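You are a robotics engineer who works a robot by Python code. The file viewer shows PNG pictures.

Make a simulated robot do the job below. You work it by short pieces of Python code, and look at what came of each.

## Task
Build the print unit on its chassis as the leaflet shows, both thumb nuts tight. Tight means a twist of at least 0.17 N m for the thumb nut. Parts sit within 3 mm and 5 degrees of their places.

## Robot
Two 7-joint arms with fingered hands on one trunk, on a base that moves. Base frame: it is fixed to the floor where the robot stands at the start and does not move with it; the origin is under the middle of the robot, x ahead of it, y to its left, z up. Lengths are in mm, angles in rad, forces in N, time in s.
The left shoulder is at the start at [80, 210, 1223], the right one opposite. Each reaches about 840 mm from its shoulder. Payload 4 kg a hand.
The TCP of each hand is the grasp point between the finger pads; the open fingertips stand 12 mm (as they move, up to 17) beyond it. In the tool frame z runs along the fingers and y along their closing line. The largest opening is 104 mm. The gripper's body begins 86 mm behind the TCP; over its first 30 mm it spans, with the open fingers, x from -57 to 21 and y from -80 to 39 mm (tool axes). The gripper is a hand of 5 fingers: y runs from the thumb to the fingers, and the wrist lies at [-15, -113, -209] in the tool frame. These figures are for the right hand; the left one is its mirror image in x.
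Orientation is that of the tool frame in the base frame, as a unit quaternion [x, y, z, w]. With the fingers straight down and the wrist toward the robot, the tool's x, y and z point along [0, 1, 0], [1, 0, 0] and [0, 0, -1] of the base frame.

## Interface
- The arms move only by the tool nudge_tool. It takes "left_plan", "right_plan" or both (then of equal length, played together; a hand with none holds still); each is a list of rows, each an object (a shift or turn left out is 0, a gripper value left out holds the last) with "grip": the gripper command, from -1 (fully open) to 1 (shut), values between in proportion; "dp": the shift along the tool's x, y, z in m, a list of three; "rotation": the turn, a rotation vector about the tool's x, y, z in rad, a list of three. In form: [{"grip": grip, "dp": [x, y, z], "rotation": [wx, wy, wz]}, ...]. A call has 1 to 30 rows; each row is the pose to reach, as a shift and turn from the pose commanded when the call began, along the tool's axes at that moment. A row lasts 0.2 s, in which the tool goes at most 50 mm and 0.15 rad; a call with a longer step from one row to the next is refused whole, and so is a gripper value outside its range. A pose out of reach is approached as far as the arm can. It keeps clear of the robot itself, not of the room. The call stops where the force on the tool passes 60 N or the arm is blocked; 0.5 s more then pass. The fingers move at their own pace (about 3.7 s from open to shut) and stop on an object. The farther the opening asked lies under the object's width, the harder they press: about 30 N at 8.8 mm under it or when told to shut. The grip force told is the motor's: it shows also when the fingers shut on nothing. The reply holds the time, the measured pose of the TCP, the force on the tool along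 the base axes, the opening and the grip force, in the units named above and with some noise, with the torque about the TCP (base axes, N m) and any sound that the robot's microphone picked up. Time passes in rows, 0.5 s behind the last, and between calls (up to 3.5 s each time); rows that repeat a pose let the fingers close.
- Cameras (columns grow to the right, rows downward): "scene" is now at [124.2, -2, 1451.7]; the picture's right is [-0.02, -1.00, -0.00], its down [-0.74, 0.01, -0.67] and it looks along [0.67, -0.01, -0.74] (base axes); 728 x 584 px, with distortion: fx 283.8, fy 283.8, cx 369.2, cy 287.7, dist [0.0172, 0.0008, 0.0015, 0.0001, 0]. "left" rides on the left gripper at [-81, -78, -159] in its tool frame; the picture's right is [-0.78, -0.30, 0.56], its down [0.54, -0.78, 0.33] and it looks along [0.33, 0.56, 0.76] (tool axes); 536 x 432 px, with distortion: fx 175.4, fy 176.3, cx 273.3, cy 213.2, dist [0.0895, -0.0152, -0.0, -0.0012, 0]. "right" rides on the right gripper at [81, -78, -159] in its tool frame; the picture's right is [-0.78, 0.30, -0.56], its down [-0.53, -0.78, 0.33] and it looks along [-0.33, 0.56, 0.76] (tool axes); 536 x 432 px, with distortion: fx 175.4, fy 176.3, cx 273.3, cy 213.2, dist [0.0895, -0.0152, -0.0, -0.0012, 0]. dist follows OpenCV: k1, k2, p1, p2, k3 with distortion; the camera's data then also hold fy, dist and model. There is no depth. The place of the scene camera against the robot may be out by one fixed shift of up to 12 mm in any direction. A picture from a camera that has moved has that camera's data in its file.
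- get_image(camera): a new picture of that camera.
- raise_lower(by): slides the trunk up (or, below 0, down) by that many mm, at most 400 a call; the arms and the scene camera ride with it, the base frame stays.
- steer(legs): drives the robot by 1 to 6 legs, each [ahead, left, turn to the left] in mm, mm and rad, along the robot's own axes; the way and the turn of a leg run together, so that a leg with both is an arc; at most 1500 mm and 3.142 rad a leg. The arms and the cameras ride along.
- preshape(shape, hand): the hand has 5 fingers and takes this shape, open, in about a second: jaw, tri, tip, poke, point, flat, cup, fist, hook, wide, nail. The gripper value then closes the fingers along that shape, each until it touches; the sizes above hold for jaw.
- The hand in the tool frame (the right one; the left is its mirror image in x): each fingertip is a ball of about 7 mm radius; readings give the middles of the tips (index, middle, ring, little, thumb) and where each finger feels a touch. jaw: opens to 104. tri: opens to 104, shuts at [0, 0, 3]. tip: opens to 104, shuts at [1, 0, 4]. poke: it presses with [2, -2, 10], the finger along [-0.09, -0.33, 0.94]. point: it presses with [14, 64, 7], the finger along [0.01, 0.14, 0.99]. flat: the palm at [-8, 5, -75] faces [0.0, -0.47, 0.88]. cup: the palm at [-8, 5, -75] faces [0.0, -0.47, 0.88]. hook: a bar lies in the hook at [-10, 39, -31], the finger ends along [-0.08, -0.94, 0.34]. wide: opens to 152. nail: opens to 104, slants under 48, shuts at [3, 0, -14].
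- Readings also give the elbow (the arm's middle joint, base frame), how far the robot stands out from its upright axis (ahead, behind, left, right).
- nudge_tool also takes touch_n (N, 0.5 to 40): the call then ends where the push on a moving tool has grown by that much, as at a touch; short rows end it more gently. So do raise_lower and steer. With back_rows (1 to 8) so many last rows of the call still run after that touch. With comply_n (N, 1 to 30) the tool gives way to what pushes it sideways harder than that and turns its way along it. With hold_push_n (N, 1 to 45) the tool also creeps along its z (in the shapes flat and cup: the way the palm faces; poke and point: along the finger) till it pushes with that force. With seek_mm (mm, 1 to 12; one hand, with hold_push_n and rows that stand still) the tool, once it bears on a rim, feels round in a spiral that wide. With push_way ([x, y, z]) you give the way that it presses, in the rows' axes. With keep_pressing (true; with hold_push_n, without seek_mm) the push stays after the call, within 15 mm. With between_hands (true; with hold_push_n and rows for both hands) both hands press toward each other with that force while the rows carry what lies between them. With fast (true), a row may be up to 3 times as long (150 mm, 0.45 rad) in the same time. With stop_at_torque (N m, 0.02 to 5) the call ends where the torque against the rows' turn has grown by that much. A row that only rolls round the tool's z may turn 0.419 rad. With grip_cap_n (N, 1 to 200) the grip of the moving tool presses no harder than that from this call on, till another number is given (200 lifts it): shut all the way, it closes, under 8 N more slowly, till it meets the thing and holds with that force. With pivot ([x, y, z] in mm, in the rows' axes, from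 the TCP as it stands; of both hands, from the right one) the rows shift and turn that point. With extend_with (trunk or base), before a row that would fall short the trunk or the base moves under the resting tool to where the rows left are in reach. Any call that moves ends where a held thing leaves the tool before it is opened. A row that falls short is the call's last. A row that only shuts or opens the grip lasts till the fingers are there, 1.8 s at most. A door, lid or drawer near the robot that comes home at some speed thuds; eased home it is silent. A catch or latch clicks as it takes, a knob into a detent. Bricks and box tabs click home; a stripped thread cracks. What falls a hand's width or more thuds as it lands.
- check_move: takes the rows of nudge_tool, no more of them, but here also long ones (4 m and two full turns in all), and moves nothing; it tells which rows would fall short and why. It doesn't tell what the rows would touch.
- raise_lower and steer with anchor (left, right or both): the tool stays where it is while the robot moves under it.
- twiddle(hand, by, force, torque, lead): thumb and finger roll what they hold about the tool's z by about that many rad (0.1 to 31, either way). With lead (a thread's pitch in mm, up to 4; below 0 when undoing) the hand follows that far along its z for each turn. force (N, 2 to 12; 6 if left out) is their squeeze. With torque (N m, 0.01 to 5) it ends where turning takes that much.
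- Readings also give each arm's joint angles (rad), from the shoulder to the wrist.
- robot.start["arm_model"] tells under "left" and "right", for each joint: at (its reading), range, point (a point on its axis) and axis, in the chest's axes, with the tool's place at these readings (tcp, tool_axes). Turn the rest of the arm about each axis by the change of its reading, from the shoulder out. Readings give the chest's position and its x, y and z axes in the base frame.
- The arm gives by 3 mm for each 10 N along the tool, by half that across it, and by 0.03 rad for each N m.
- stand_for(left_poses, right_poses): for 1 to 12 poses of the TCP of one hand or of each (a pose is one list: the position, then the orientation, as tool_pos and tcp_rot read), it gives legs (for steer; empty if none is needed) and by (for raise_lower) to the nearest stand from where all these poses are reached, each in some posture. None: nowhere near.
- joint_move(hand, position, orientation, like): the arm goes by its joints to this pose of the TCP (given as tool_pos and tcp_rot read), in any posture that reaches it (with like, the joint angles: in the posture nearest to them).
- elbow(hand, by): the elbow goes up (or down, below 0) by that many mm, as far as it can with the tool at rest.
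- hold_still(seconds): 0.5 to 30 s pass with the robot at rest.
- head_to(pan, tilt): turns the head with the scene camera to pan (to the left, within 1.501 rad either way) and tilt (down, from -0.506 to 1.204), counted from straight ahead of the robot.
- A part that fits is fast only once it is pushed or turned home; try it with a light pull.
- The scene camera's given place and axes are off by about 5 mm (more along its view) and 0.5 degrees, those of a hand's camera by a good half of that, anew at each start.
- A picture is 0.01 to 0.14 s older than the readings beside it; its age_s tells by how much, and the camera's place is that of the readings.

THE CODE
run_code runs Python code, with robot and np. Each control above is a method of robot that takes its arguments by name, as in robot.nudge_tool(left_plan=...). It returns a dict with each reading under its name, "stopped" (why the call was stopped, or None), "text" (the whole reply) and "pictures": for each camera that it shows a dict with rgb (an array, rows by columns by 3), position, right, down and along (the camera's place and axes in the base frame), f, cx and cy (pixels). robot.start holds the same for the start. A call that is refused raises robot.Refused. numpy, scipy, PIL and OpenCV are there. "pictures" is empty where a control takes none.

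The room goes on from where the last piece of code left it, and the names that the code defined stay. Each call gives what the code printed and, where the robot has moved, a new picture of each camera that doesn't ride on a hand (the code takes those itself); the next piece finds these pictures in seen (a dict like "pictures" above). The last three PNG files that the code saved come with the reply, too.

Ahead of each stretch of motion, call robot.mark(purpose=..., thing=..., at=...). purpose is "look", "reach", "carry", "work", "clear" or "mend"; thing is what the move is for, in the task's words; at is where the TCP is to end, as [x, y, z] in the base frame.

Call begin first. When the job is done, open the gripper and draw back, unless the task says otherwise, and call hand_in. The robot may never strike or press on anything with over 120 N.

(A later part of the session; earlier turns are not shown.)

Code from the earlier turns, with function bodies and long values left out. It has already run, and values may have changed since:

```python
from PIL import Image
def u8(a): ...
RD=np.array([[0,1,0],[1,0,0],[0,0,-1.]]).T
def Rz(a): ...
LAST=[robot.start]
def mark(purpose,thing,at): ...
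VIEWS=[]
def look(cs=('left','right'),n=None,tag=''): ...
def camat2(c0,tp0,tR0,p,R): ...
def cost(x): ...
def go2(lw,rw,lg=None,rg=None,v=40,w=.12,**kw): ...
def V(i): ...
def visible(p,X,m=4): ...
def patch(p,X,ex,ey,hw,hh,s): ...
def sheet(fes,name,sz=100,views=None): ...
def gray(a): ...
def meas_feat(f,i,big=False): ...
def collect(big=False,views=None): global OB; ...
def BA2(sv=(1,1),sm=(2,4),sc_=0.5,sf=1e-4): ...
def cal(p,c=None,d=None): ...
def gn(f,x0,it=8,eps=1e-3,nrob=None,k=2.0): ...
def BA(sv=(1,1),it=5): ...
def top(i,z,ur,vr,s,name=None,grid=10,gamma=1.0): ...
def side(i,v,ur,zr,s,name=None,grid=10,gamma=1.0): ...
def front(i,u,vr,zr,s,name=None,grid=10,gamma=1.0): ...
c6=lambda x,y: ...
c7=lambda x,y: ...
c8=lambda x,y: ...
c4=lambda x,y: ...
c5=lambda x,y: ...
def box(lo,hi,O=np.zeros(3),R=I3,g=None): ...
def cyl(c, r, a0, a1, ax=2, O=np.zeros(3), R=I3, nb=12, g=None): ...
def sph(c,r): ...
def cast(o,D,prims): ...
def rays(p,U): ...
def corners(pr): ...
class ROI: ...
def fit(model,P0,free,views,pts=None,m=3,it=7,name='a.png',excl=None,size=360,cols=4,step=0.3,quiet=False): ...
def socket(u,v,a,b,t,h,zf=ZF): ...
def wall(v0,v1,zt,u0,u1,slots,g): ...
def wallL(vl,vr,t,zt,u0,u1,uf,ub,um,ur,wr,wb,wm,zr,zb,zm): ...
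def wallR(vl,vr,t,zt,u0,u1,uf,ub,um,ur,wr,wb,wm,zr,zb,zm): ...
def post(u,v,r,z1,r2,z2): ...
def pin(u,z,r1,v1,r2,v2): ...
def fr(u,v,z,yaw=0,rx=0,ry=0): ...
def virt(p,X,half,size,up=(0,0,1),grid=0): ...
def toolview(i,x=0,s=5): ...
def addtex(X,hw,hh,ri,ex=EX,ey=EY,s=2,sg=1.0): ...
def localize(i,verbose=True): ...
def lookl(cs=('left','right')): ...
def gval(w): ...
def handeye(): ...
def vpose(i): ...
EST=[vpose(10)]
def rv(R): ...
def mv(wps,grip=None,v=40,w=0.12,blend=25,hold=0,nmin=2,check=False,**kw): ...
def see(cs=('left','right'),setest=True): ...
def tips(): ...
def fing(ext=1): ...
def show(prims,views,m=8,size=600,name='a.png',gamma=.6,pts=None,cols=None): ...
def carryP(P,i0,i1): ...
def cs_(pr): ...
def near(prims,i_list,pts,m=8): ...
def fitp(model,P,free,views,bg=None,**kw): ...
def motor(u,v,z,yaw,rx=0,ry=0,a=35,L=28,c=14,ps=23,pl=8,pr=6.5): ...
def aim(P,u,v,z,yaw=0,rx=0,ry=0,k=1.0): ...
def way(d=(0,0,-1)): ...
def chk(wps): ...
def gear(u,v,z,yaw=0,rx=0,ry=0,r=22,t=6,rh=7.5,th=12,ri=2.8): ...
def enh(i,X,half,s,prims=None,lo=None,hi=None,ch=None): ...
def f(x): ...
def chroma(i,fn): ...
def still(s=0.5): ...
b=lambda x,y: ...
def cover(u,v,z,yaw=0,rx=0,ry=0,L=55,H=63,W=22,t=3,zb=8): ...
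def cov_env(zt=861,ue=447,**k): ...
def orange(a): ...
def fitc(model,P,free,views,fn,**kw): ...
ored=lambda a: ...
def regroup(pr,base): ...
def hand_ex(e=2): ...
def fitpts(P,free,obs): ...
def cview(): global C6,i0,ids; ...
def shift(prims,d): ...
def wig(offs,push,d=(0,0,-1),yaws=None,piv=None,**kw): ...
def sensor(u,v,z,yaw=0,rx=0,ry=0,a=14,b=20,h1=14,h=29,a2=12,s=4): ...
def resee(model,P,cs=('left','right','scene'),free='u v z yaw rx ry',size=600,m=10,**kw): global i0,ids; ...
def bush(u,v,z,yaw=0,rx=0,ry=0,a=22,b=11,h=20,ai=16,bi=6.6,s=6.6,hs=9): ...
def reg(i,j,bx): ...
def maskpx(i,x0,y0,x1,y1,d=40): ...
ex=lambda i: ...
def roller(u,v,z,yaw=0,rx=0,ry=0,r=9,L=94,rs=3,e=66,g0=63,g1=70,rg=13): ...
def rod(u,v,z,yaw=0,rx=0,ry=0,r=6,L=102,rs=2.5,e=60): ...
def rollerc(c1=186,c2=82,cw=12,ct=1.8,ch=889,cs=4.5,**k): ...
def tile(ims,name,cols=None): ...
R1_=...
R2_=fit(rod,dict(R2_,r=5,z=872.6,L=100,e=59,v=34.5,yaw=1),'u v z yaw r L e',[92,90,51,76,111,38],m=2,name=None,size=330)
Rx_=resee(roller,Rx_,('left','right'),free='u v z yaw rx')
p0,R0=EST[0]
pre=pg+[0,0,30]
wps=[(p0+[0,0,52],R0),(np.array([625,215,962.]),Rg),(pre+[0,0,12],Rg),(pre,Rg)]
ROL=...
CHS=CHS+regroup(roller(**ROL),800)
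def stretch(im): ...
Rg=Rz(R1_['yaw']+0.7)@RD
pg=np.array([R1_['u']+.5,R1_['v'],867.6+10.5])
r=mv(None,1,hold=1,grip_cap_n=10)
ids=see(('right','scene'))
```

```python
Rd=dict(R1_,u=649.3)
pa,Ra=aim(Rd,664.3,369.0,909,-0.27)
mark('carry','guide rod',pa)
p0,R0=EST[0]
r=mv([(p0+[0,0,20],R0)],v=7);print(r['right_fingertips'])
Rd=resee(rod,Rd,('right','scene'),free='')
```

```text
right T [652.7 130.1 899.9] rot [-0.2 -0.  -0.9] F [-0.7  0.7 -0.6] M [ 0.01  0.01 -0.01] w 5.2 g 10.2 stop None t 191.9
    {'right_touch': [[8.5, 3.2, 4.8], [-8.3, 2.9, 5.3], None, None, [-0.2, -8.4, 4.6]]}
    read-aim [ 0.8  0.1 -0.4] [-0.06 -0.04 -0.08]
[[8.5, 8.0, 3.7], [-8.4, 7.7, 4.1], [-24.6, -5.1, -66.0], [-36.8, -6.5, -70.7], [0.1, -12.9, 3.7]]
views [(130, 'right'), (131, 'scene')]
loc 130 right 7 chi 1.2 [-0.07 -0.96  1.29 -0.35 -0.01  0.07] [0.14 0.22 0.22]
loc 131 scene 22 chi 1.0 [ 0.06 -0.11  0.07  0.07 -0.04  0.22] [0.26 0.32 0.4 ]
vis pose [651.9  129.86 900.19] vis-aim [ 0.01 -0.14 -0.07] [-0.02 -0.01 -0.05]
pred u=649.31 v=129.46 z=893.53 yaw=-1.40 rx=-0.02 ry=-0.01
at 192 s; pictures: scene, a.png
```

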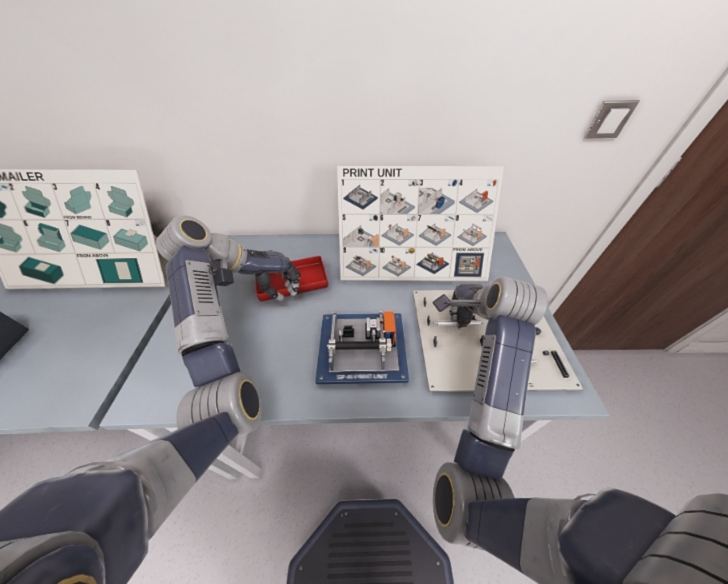

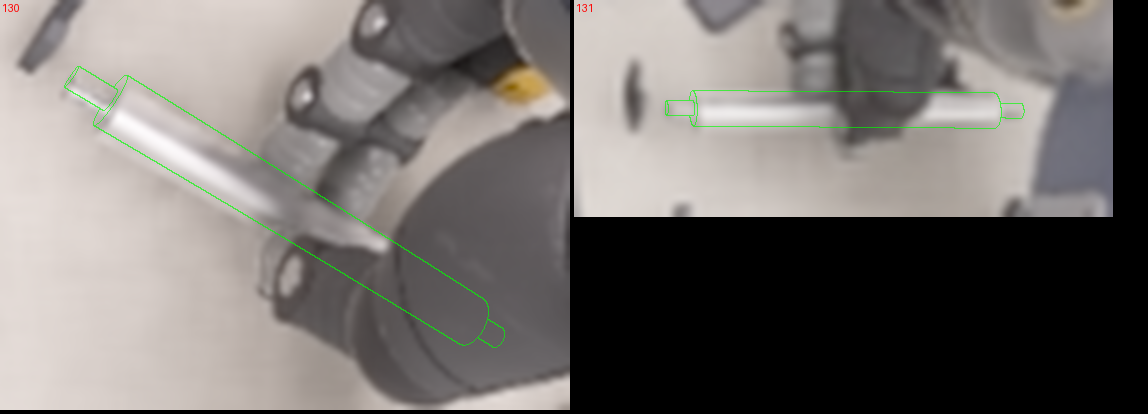

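```python
Rd.update(yaw=-0.6,u=649.0)
pa,Ra=aim(Rd,665.5,369.0,924,-0.27)
p0,R0=EST[0]
wps=[(p0+[8,25,58],R0),(pa+[3,0,30],Ra),(pa,Ra)]
if chk(wps+[(pa-[0,0,16],Ra)]):
    r=mv(wps,v=28);print(r['right_fingertips'])
    Rd=resee(rod,Rd,('left','right','scene'),free='')
    def rodviews(Rd,u):
        z=Rd['z']-6;pr=rod(**Rd)+CHS
        tile([enh(ids[0],np.array([u,425,z]),22,12,pr),enh(ids[0],np.array([u,314,z]),22,12,pr),enh(ids[1],np.array([u,415,z]),22,12,pr),enh(ids[1],np.array([u,375,z]),33,8,rod(**Rd))]+([enh(ids[2],np.array([u,420,z]),11,24,pr),enh(ids[2],np.array([u,318,z]),11,24,pr)] if len(ids)>2 else []),'c.png',3)
    rodviews(Rd,664)
```

```text
every row is in reach
right T [667.4 369.  931.6] rot [ 0.1 -0.4 -0.5] F [ 0.2 -0.3  0.3] M [-0.02 -0.   -0.02] w 5.2 g 10.0 stop None t 195.6
    {'right_touch': [[8.7, 2.6, 4.5], [-8.5, 2.9, 4.9], None, None, [0.3, -8.0, 4.5]]}
    read-aim [-1.  -0.4  0.9] [ 0.21 -0.42  0.05]
[[8.5, 8.0, 3.7], [-8.4, 7.7, 4.1], [-25.1, -3.9, -65.1], [-36.8, -6.5, -70.7], [0.1, -12.9, 3.7]]
views [(132, 'left'), (133, 'right'), (134, 'scene')]
loc 132 left 14 chi 1.0 [-0.11 -0.34  0.62 -0.86 -1.13 -1.15] [0.17 0.09 0.12]
loc 133 right 7 chi 0.8 [ 1.33  0.3   0.05  0.35 -0.76  0.53] [0.17 0.1  0.16]
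loc 134 scene 20 chi 0.8 [ 0.24  0.29 -0.05 -0.14  0.1  -0.27] [0.29 0.35 0.4 ]
vis pose [667.27 369.84 931.61] vis-aim [-1.13  0.43  0.95] [ 0.21 -0.29  0.05]
pred u=664.41 v=369.45 z=924.93 yaw=-0.22 rx=0.21 ry=-0.29
at 196 s; pictures: scene, a.png, c.png
```

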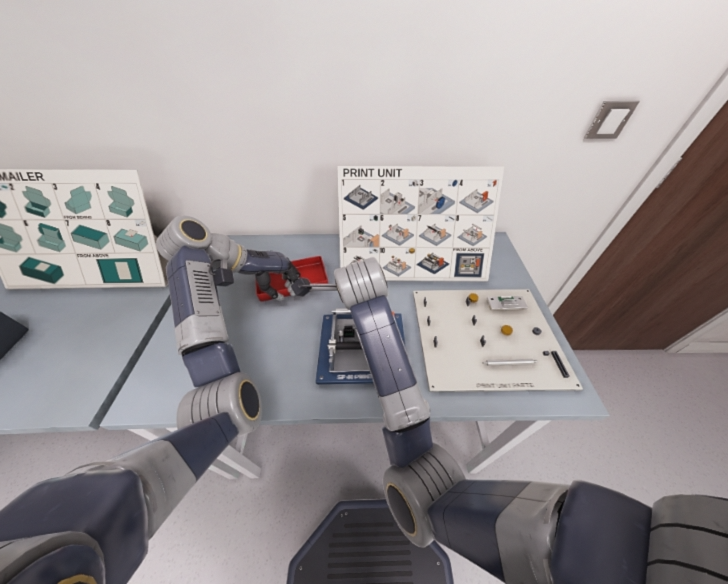

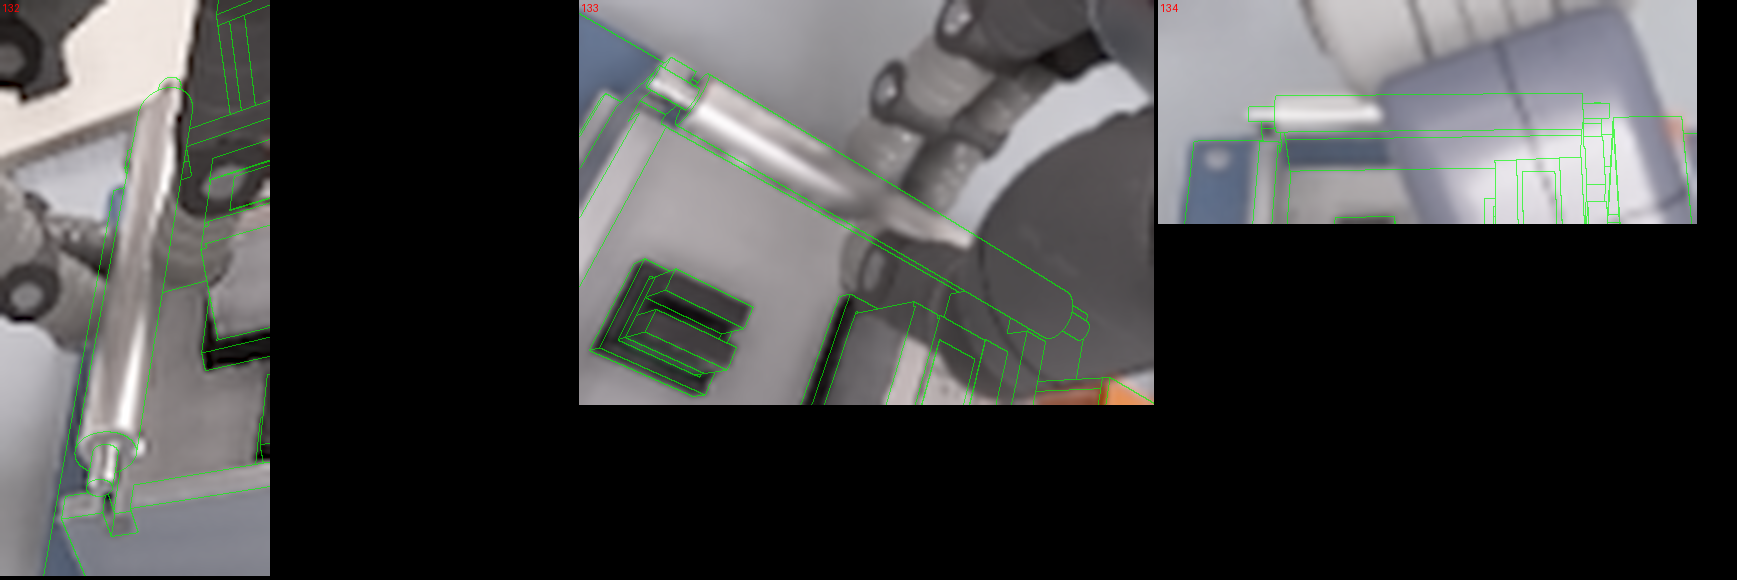

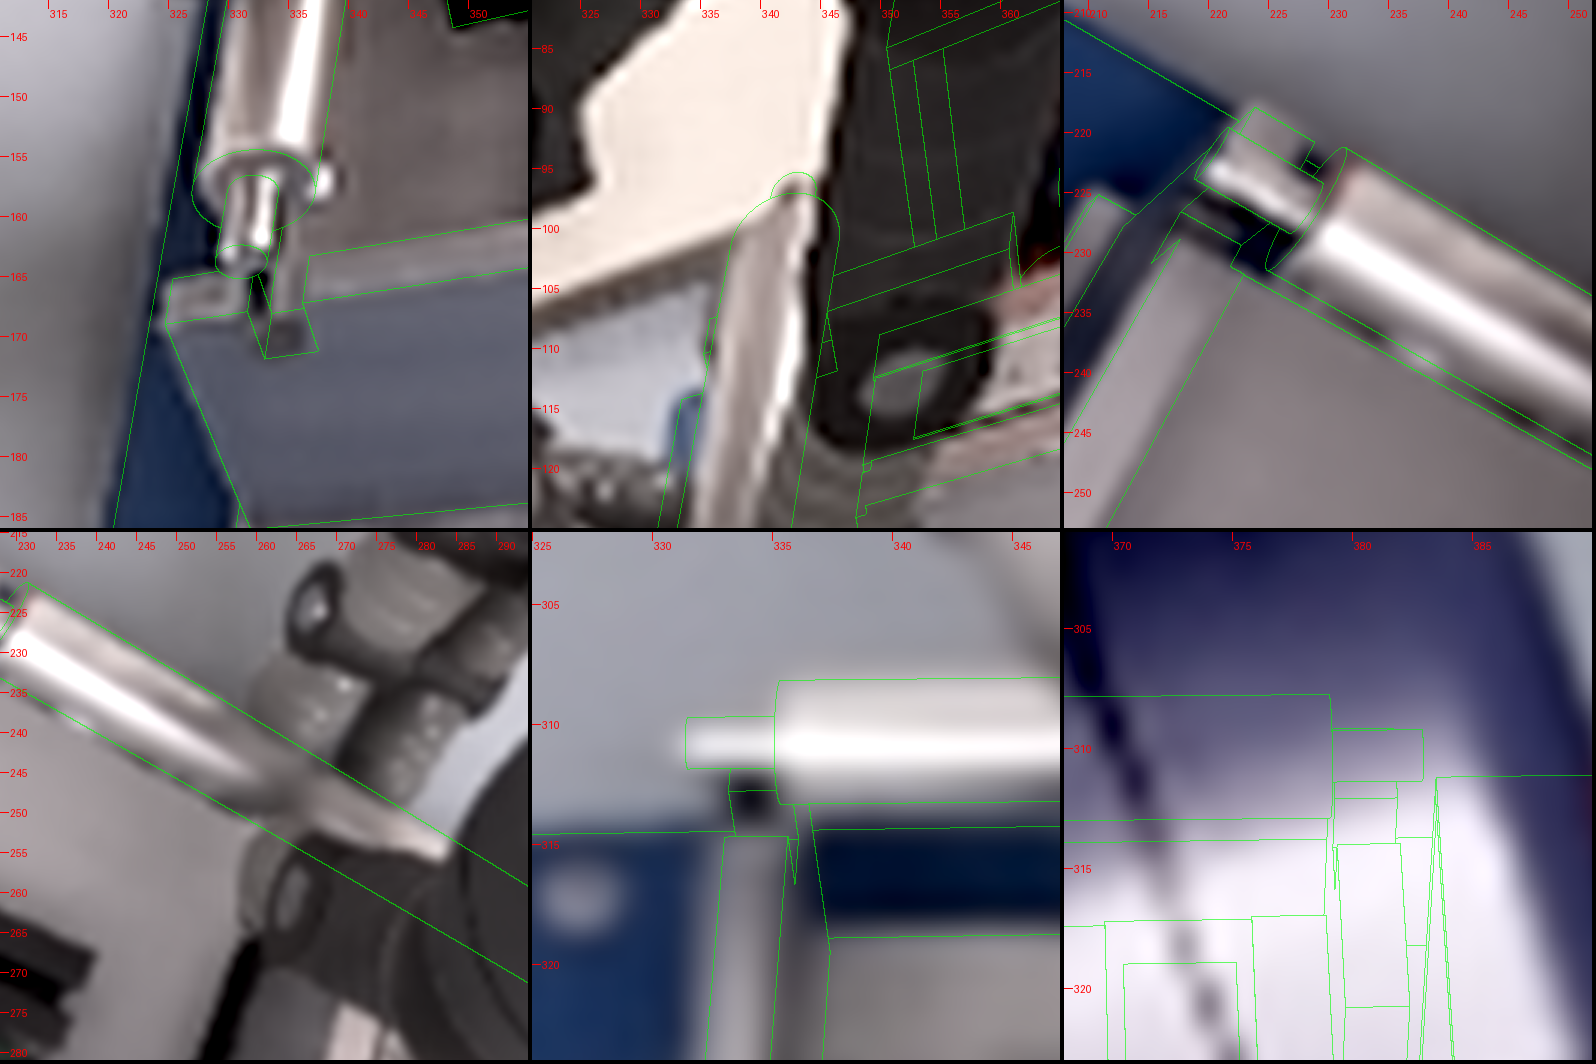

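```python
Rf=fitp(rod,Rd,'u v z yaw rx',ids[:2],excl=hand_ex(2),m=2,name=None,it=10)
for k in 'u v z yaw rx'.split(): Rd[k]=Rd[k]+np.clip(.7*(Rf[k]-Rd[k]),-.6,.6)
Rd['ry']=0;print(Rd)
w1=aim(Rd,664.3,369.0,922.5,-0.2);w2=aim(Rd,664.3,369.0,908.3,-0.2)
r=mv([w1,w2],v=2.5,blend=1,touch_n=3)
Rd=resee(rod,Rd,('left','right','scene'),free='');rodviews(Rd,664)
```

```text
rms 27.2 u=664.33(0.13) v=369.27(0.12) z=925.22(0.21) yaw=0.13(0.15) rx=0.24(0.20)
{'u': np.float64(664.3510753524455), 'v': np.float64(369.3249137611794), 'z': np.float64(925.135301629025), 'yaw': np.float64(0.02576923175822965), 'rx': np.float64(0.2317329116403921), 'ry': 0, 'r': 6, 'L': 102, 'rs': 2.5, 'e': 60}
right T [667.7 369.4 915.8] rot [-0.5 -0.3 -0.5] F [1.1 0.4 0.3] M [ 0.01 -0.02  0.  ] w 5.2 g 9.3 stop stopped in row 8 (right hand): the force on the tool changed by as much as was asked; the commanded pose now lies on the row's line, as far along as the tool got t 197.8
    {'right_touch': [[8.3, 3.3, 4.0], [-7.8, 3.9, 4.5], None, None, [0.1, -8.2, 4.0]], 'stopped in row 8 (right hand)': "the force on the tool changed by as much as was asked; the commanded pose now lies on the row's line, as far along as the tool got"}
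    read-aim [ 0.5 -0.1  1. ] [-0.42 -0.02  0.22]
views [(135, 'left'), (136, 'right'), (137, 'scene')]
loc 135 left 13 chi 1.2 [-0.12 -0.47  0.67 -0.74 -1.02 -0.84] [0.17 0.13 0.16]
loc 136 right 7 chi 0.9 [ 1.36  0.14 -0.06 -0.36  0.57  0.84] [0.17 0.1  0.15]
loc 137 scene 19 chi 0.6 [ 0.32  0.35 -0.01 -0.26  0.14 -0.35] [0.29 0.35 0.4 ]
vis pose [667.56 368.72 915.98] vis-aim [-0.15 -0.68  0.18] [0.12 0.   0.06]
pred u=664.64 v=368.15 z=909.51 yaw=0.08 rx=-0.29 ry=-0.02
at 198 s; pictures: scene, a.png, c.png
```

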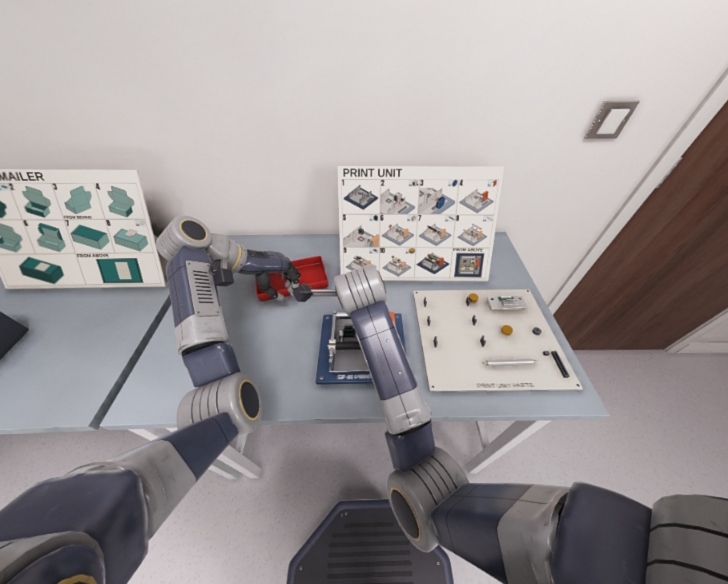

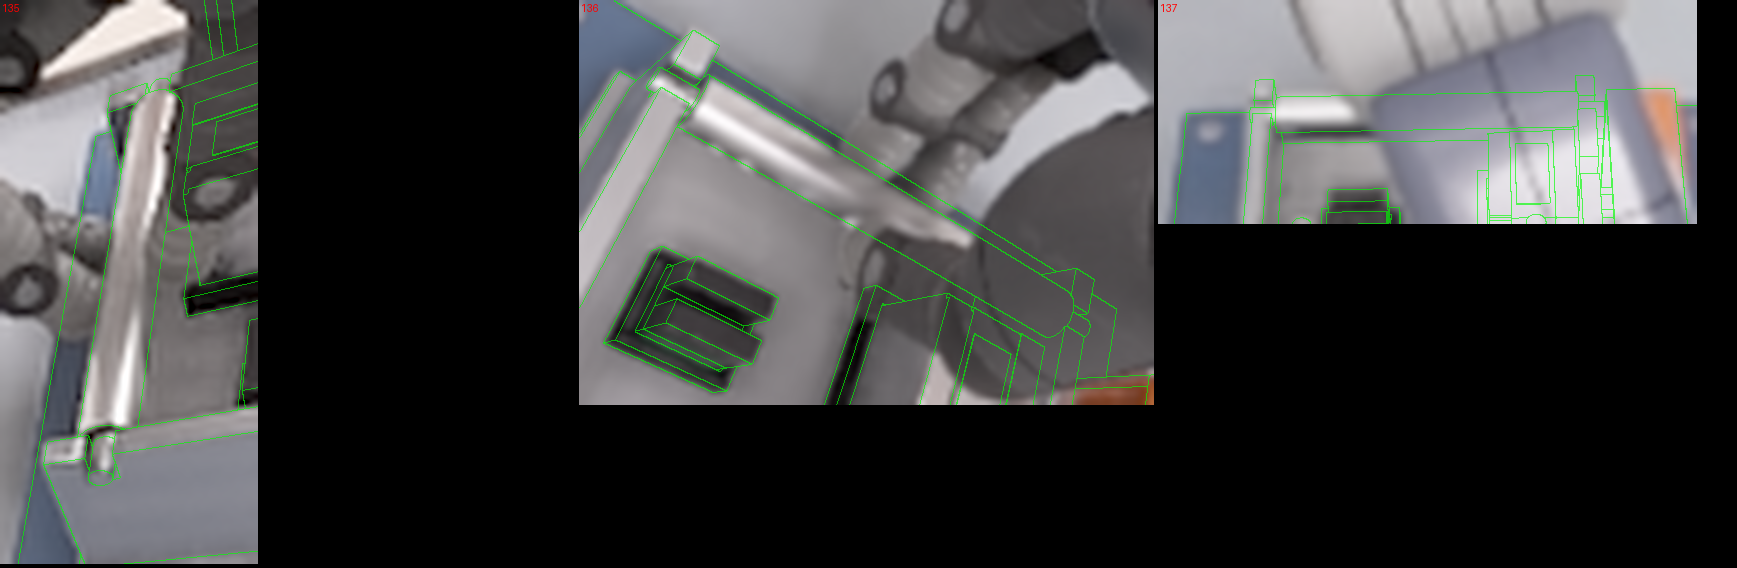

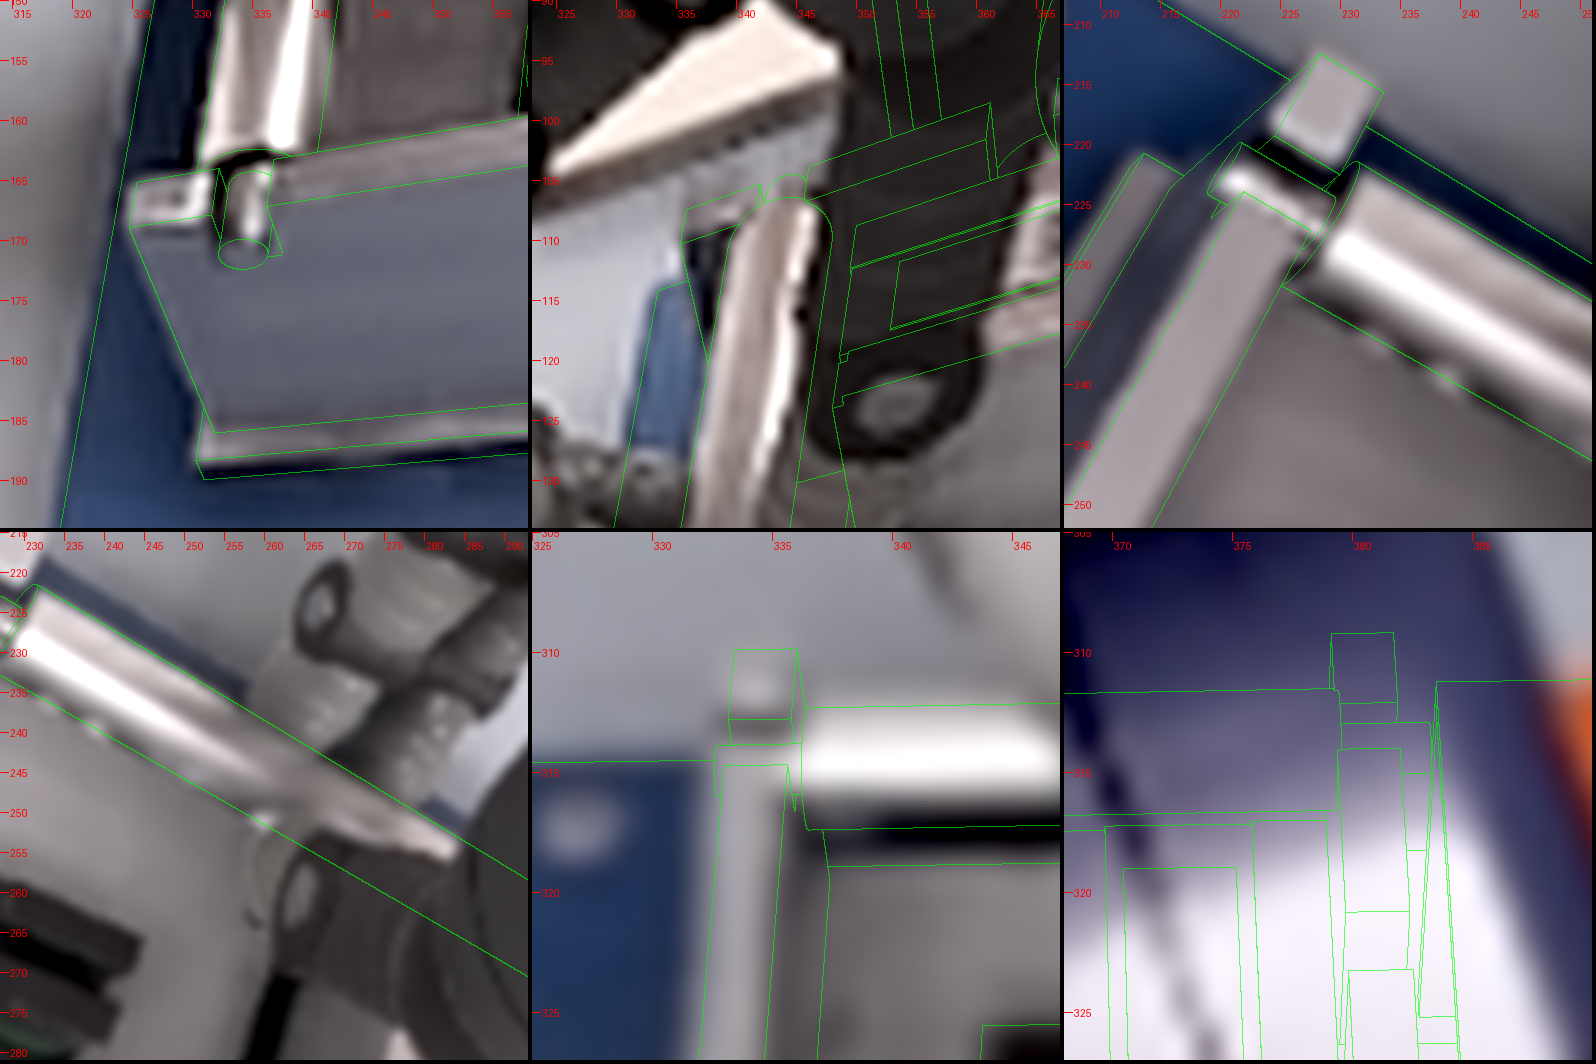

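```python
p0,R0=EST[0];RDB=dict(Rd)
mark('clear','guide rod',p0+[0,0,45])
r=mv(None,gval(22),hold=0)
R2_.update(u=557.0,z=873.6,r=6,e=60,L=102)
Rg=Rz(R2_['yaw'])@RD;pg=np.array([R2_['u']+1,R2_['v'],867.6+11])
pre=pg+[0,0,30]
wps=[(p0+[0,0,46],R0),(np.array([630,235,962.]),Rg),(pre+[0,0,14],Rg),(pre,Rg)]
if chk(wps+[(pg,Rg)]):
    mark('reach','guide rod',pg)
    r=mv(wps,gval(22),v=36)
    ids=see(('left','right','scene'))
    RDB=fitp(rod,RDB,'u v z yaw rx',[ids[0],ids[2]],name=None,size=400)
    pr=rod(**RDB)+CHS
    tile([enh(ids[0],np.array([664,425,908.]),14,18,pr),enh(ids[0],np.array([664,314,908.]),14,18,pr),enh(ids[0],np.array([664,314,908.]),14,18,None)],'c.png')
    tile([stretch(top(i,873.6,(542,572),(-34,102),7,grid=5)) for i in (90,92,118,ids[1],ids[2],137)],'a.png',2)
```

```text
right T [667.5 369.3 915.9] rot [-0.4 -0.3 -0.5] F [0.  0.  0.5] M [ 0.02 -0.01  0.02] w 20.4 g 0.0 stop None t 199.3
    {'left_mean force': [0.06, 0.12, 0.08], 'right_mean force': [0.56, -0.06, 0.21]}
    read-aim [-0.   0.5 -0.1] [ 0.04  0.01 -0.06]
every row is in reach
right T [556.9  33.1 905.6] rot [ 0.2 -0.1  1. ] F [ 0.3 -0.5 -1.1] M [-0.03 -0.01  0.01] w 20.4 g 0.0 stop None t 202.8
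    read-aim [-1.1 -0.4 -3. ] [ 0.25 -0.06 -0.02]
views [(138, 'left'), (139, 'right'), (140, 'scene')]
loc 138 left 21 chi 2.0 [ 0.1   0.8   1.52 -0.99  2.21  0.94] [0.16 0.08 0.12]
loc 139 right 7 chi 0.9 [ 0.2   0.35 -0.47  0.67  0.03  0.1 ] [0.2  0.25 0.23]
loc 140 scene 22 chi 0.8 [ 0.16  0.17 -0.05  0.03  0.01 -0.13] [0.26 0.31 0.41]
vis pose [557.14  33.51 907.28] vis-aim [-0.86 -0.03 -1.32] [ 0.14 -0.07 -0.03]
rms 16.5 u=664.47(0.05) v=367.73(0.14) z=909.02(0.09) yaw=0.03(0.05) rx=-0.17(0.09)
at 203 s; pictures: scene, c.png, a.png
```

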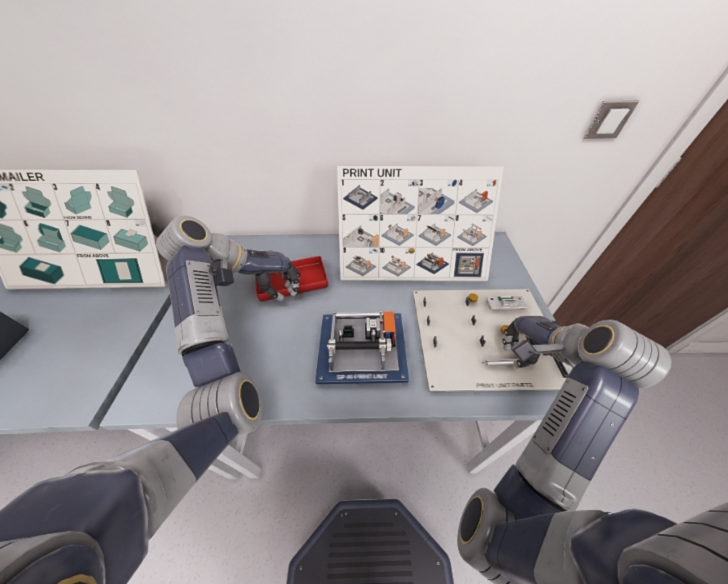

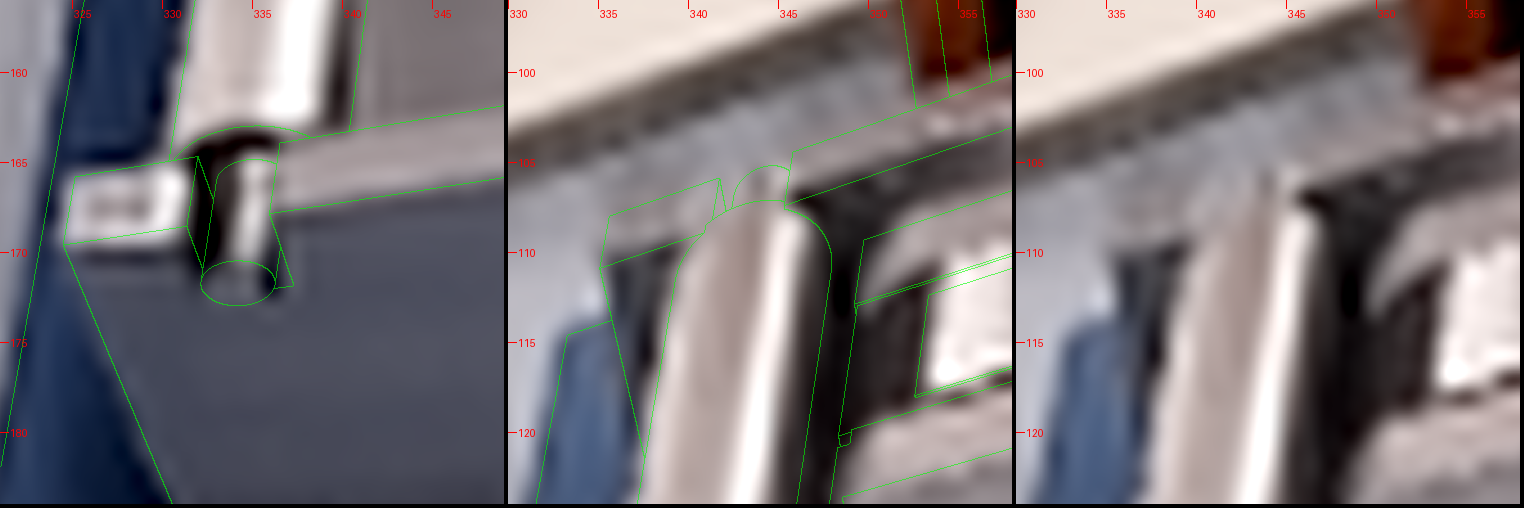

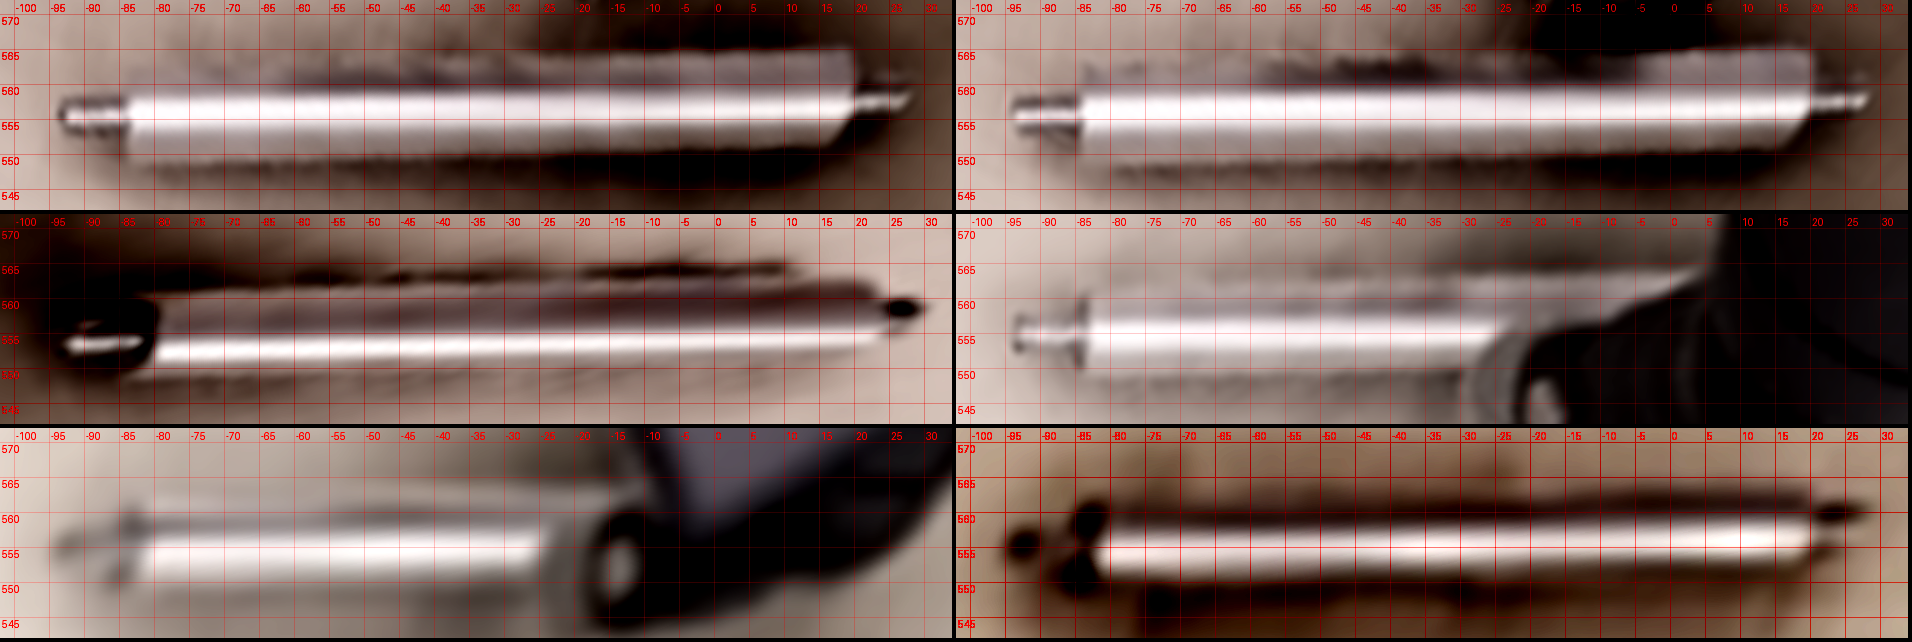

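```python
CHS=CHS+regroup(rod(**RDB),900)
T_=np.array(LAST[0]['right_fingertips']);print(T_)
R2_.update(u=556.5,v=33.0,yaw=1.5)
ym=((T_[0,1]+T_[1,1])/2-7+T_[4,1]+8.4)/2;print(ym)
Rg=Rz(R2_['yaw'])@RD;pg=np.array([R2_['u']-ym+.3,R2_['v'],867.6+10.5])
r=mv([(pg,Rg)],v=5,touch_n=2)
if EST[0][0][2]<882:
    r=mv(None,1,hold=1,grip_cap_n=10);print(r['right_touch'],r['right_fingertips'])
ids=see(('right','scene'));i0=ids[0]
show(rod(**R2_),ids,m=10)
```

```text
[[  8.6  17.9   4.2]
 [ -9.3  19.2   5. ]
 [-24.5  -7.2 -55.1]
 [-35.3  -9.2 -61.9]
 [ -0.7 -19.1   2.7]]
0.42499999999999805
right T [557.4  34.6 880.5] rot [ 0.2 -0.1  1.6] F [-0.1 -0.5  0. ] M [ 0.   -0.01  0.02] w 21.6 g 0.0 stop stopped in row 8 (right hand): the force on the tool changed by as much as was asked; the commanded pose now lies on the row's line, as far along as the tool got t 205.1
    {'stopped in row 8 (right hand)': "the force on the tool changed by as much as was asked; the commanded pose now lies on the row's line, as far along as the tool got"}
    read-aim [1.  1.6 2.4] [ 0.18 -0.15  0.1 ]
right T [557.3  34.6 881. ] rot [ 0.2 -0.1  1.5] F [0.1 0.4 1.9] M [ 0.01  0.01 -0.02] w 1.9 g 9.5 stop None t 206.8
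    {'left_mean force': [-0.03, 0.04, 0.14], 'right_mean force': [-0.07, -0.15, 2.07], 'right_touch': [[9.8, 3.3, 6.2], [-9.4, 3.4, 6.0], None, None, [-0.3, -7.8, 6.1]]}
    read-aim [-0.1 -0.   0.5] [ 0.    0.   -0.09]
[[9.8, 3.3, 6.2], [-9.4, 3.4, 6.0], None, None, [-0.3, -7.8, 6.1]] [[10.5, 7.7, 5.2], [-8.8, 8.5, 4.5], [-25.1, -6.9, -61.6], [-36.4, -8.2, -68.1], [0.1, -12.3, 2.7]]
views [(141, 'right'), (142, 'scene')]
loc 141 right 5 chi 1.3 [ 1.36  0.32  0.64  0.58 -0.99  0.14] [0.24 0.28 0.23]
loc 142 scene 22 chi 0.7 [ 0.26  0.13 -0.   -0.02  0.18 -0.02] [0.27 0.3  0.41]
vis pose [556.65  34.23 881.17] vis-aim [-0.71 -0.39  0.67] [-0.07  0.19 -0.12]
at 207 s; pictures: scene, a.png
```

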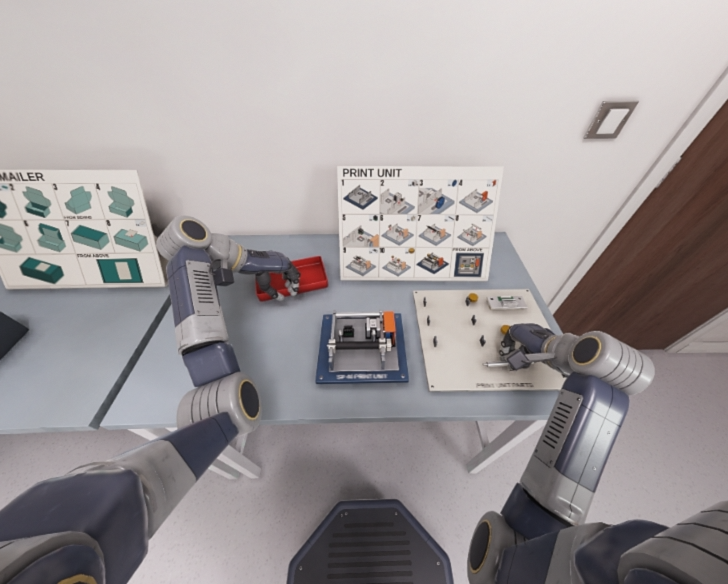

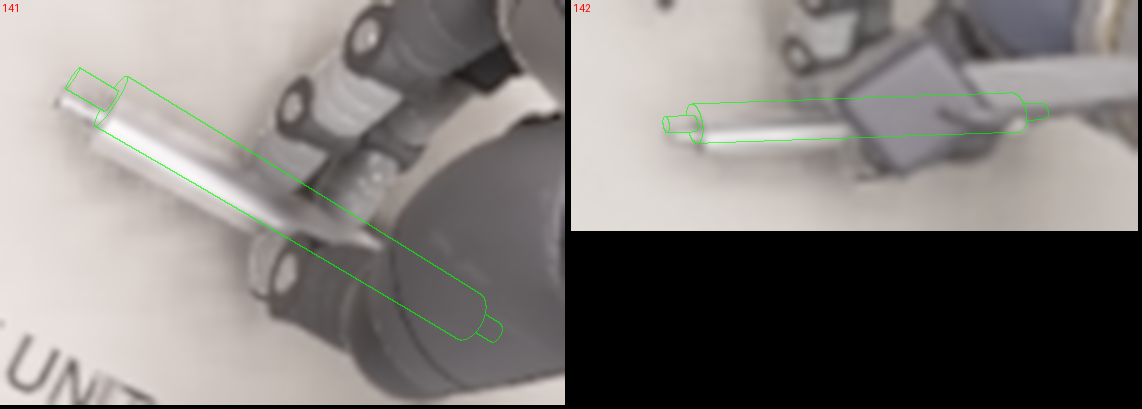

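```python
Rd=dict(R2_,u=554.5,yaw=4)
pa,Ra=aim(Rd,551.6,369.0,909,-0.2)
mark('carry','guide rod',pa)
p0,R0=EST[0]
r=mv([(p0+[0,0,14],R0)],v=6);print(r['right_fingertips'])
j0=i0
Rd=resee(rod,Rd,('right','scene'),free='')
print(reg(j0,i0,(218,222,250,245)))
```

```text
right T [555.5  35.  893.7] rot [ 0.2 -0.1  1.6] F [ 0.1  0.1 -0.3] M [-0.02  0.04  0.02] w 2.4 g 9.8 stop None t 208.0
    {'right_touch': [[9.7, 3.3, 7.0], [-8.9, 3.8, 6.0], None, None, [-0.1, -8.3, 6.3]]}
    read-aim [-1.2  0.8 -1.5] [ 0.07 -0.19  0.12]
[[8.7, 8.0, 4.9], [-8.8, 8.5, 4.5], [-24.6, -5.6, -66.0], [-36.3, -5.4, -70.3], [0.1, -12.3, 2.7]]
views [(143, 'right'), (144, 'scene')]
loc 143 right 7 chi 1.1 [ 0.79 -0.22 -0.02 -0.07 -0.67  0.65] [0.19 0.24 0.23]
loc 144 scene 22 chi 0.7 [ 0.11  0.25 -0.02 -0.04 -0.04 -0.27] [0.26 0.31 0.41]
vis pose [555.93  34.46 893.49] vis-aim [-0.72  0.22 -1.68] [0.05 0.03 0.02]
pred u=553.78 v=33.23 z=885.92 yaw=4.02 rx=0.05 ry=0.03
[0.12 1.37 0.97]
at 208 s; pictures: scene, a.png
```

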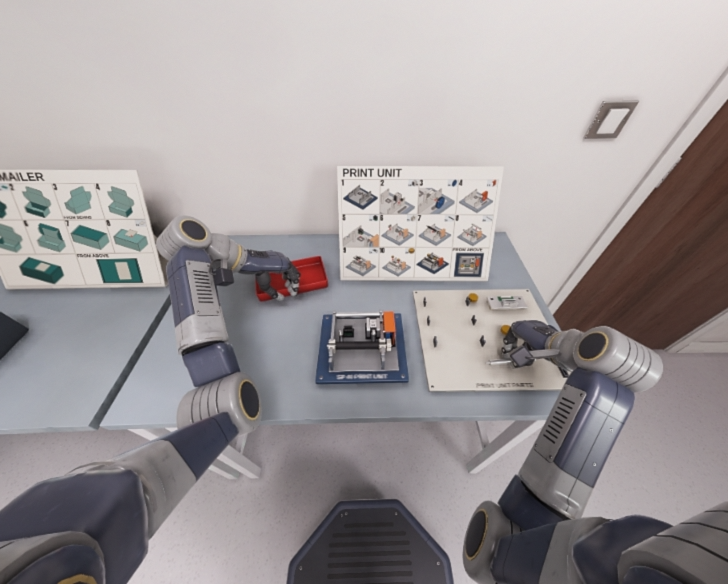

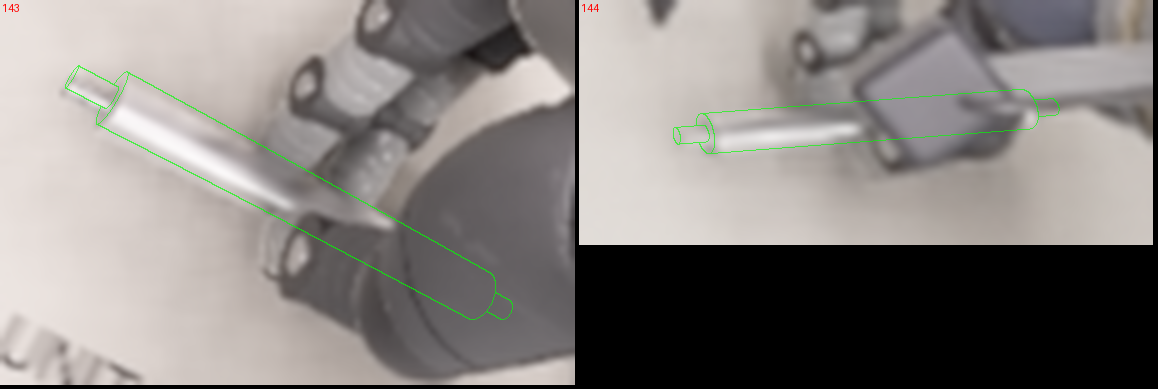

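```python
j0=i0
Rd=resee(rod,Rd,('right','scene'),free='')
print(reg(j0,i0,(218,222,250,245)))
Rf=fit(rod,dict(Rd,yaw=4.8),'u z yaw',ids,excl=lambda i:hand_ex(2) if VIEWS[i]['cam']=='right' else [maskpx(i,508,330,560,380)],m=2,size=500)
```

```text
views [(145, 'right'), (146, 'scene')]
loc 145 right 7 chi 1.1 [ 0.77 -0.23 -0.01 -0.06 -0.68  0.62] [0.19 0.24 0.23]
loc 146 scene 22 chi 0.8 [ 0.1   0.26 -0.01 -0.02 -0.03 -0.29] [0.26 0.31 0.41]
vis pose [555.91  34.45 893.49] vis-aim [-0.02 -0.01  0.  ] [ 0. -0. -0.]
pred u=553.75 v=33.22 z=885.93 yaw=4.02 rx=0.05 ry=0.03
[-0.   -0.    1.01]
rms 21.5 u=553.25(0.17) z=885.22(0.26) yaw=3.75(0.20)
at 208 s; pictures: a.png
```

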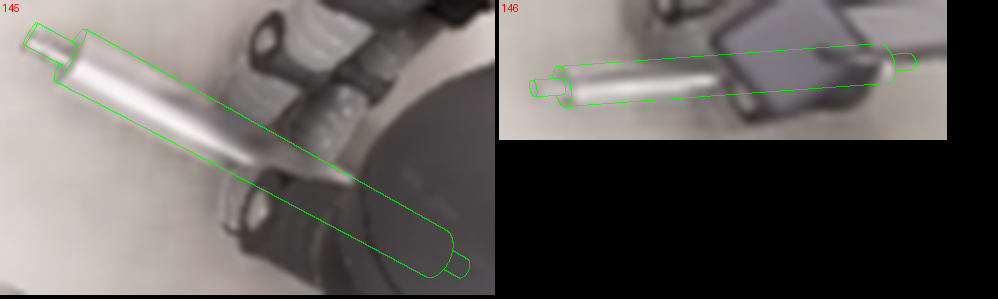

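```python
Rd=dict(Rf,yaw=4.2)
pa,Ra=aim(Rd,551.3,369.0,924,-0.2)
p0,R0=EST[0]
wps=[(p0+[-3,50,46],R0),(pa+[-2,-20,9],Ra),(pa,Ra)]
if chk(wps+[(pa-[0,0,16],Ra)]):
    r=mv(wps,v=26);print(r['right_fingertips'])
    Rd=resee(rod,Rd,('left','right','scene'),free='')
    rodviews(Rd,551.6)
```

```text
every row is in reach
right T [554.2 369.7 931.6] rot [ 0.  -0.2 -3. ] F [ 0.5  0.7 -0.5] M [-0.01  0.01 -0.01] w 2.3 g 9.8 stop None t 212.0
    {'right_touch': [[8.2, 3.3, 6.7], [-10.0, 4.8, 6.2], None, None, [0.2, -6.2, 5.0]]}
    read-aim [ 0.1 -0.3 -0.7] [-0.11 -0.2  -0.06]
[[8.7, 8.0, 4.9], [-8.8, 8.5, 4.5], [-25.1, -3.8, -65.1], [-36.3, -5.4, -70.3], [0.1, -12.3, 2.7]]
views [(147, 'left'), (148, 'right'), (149, 'scene')]
loc 147 left 17 chi 0.9 [-1.47  0.12  0.97 -1.79  1.05  0.21] [0.16 0.11 0.15]
loc 148 right 12 chi 0.8 [ 0.98 -0.04 -0.06  0.55 -0.2  -0.87] [0.12 0.12 0.25]
loc 149 scene 20 chi 0.6 [ 0.18  0.56  0.05 -0.16  0.14 -0.54] [0.35 0.43 0.4 ]
vis pose [554.88 369.61 932.73] vis-aim [ 0.83 -0.42  0.46] [-0.05 -0.07 -0.19]
pred u=552.14 v=368.59 z=924.45 yaw=-0.39 rx=-0.05 ry=-0.07
at 212 s; pictures: scene, a.png, c.png
```

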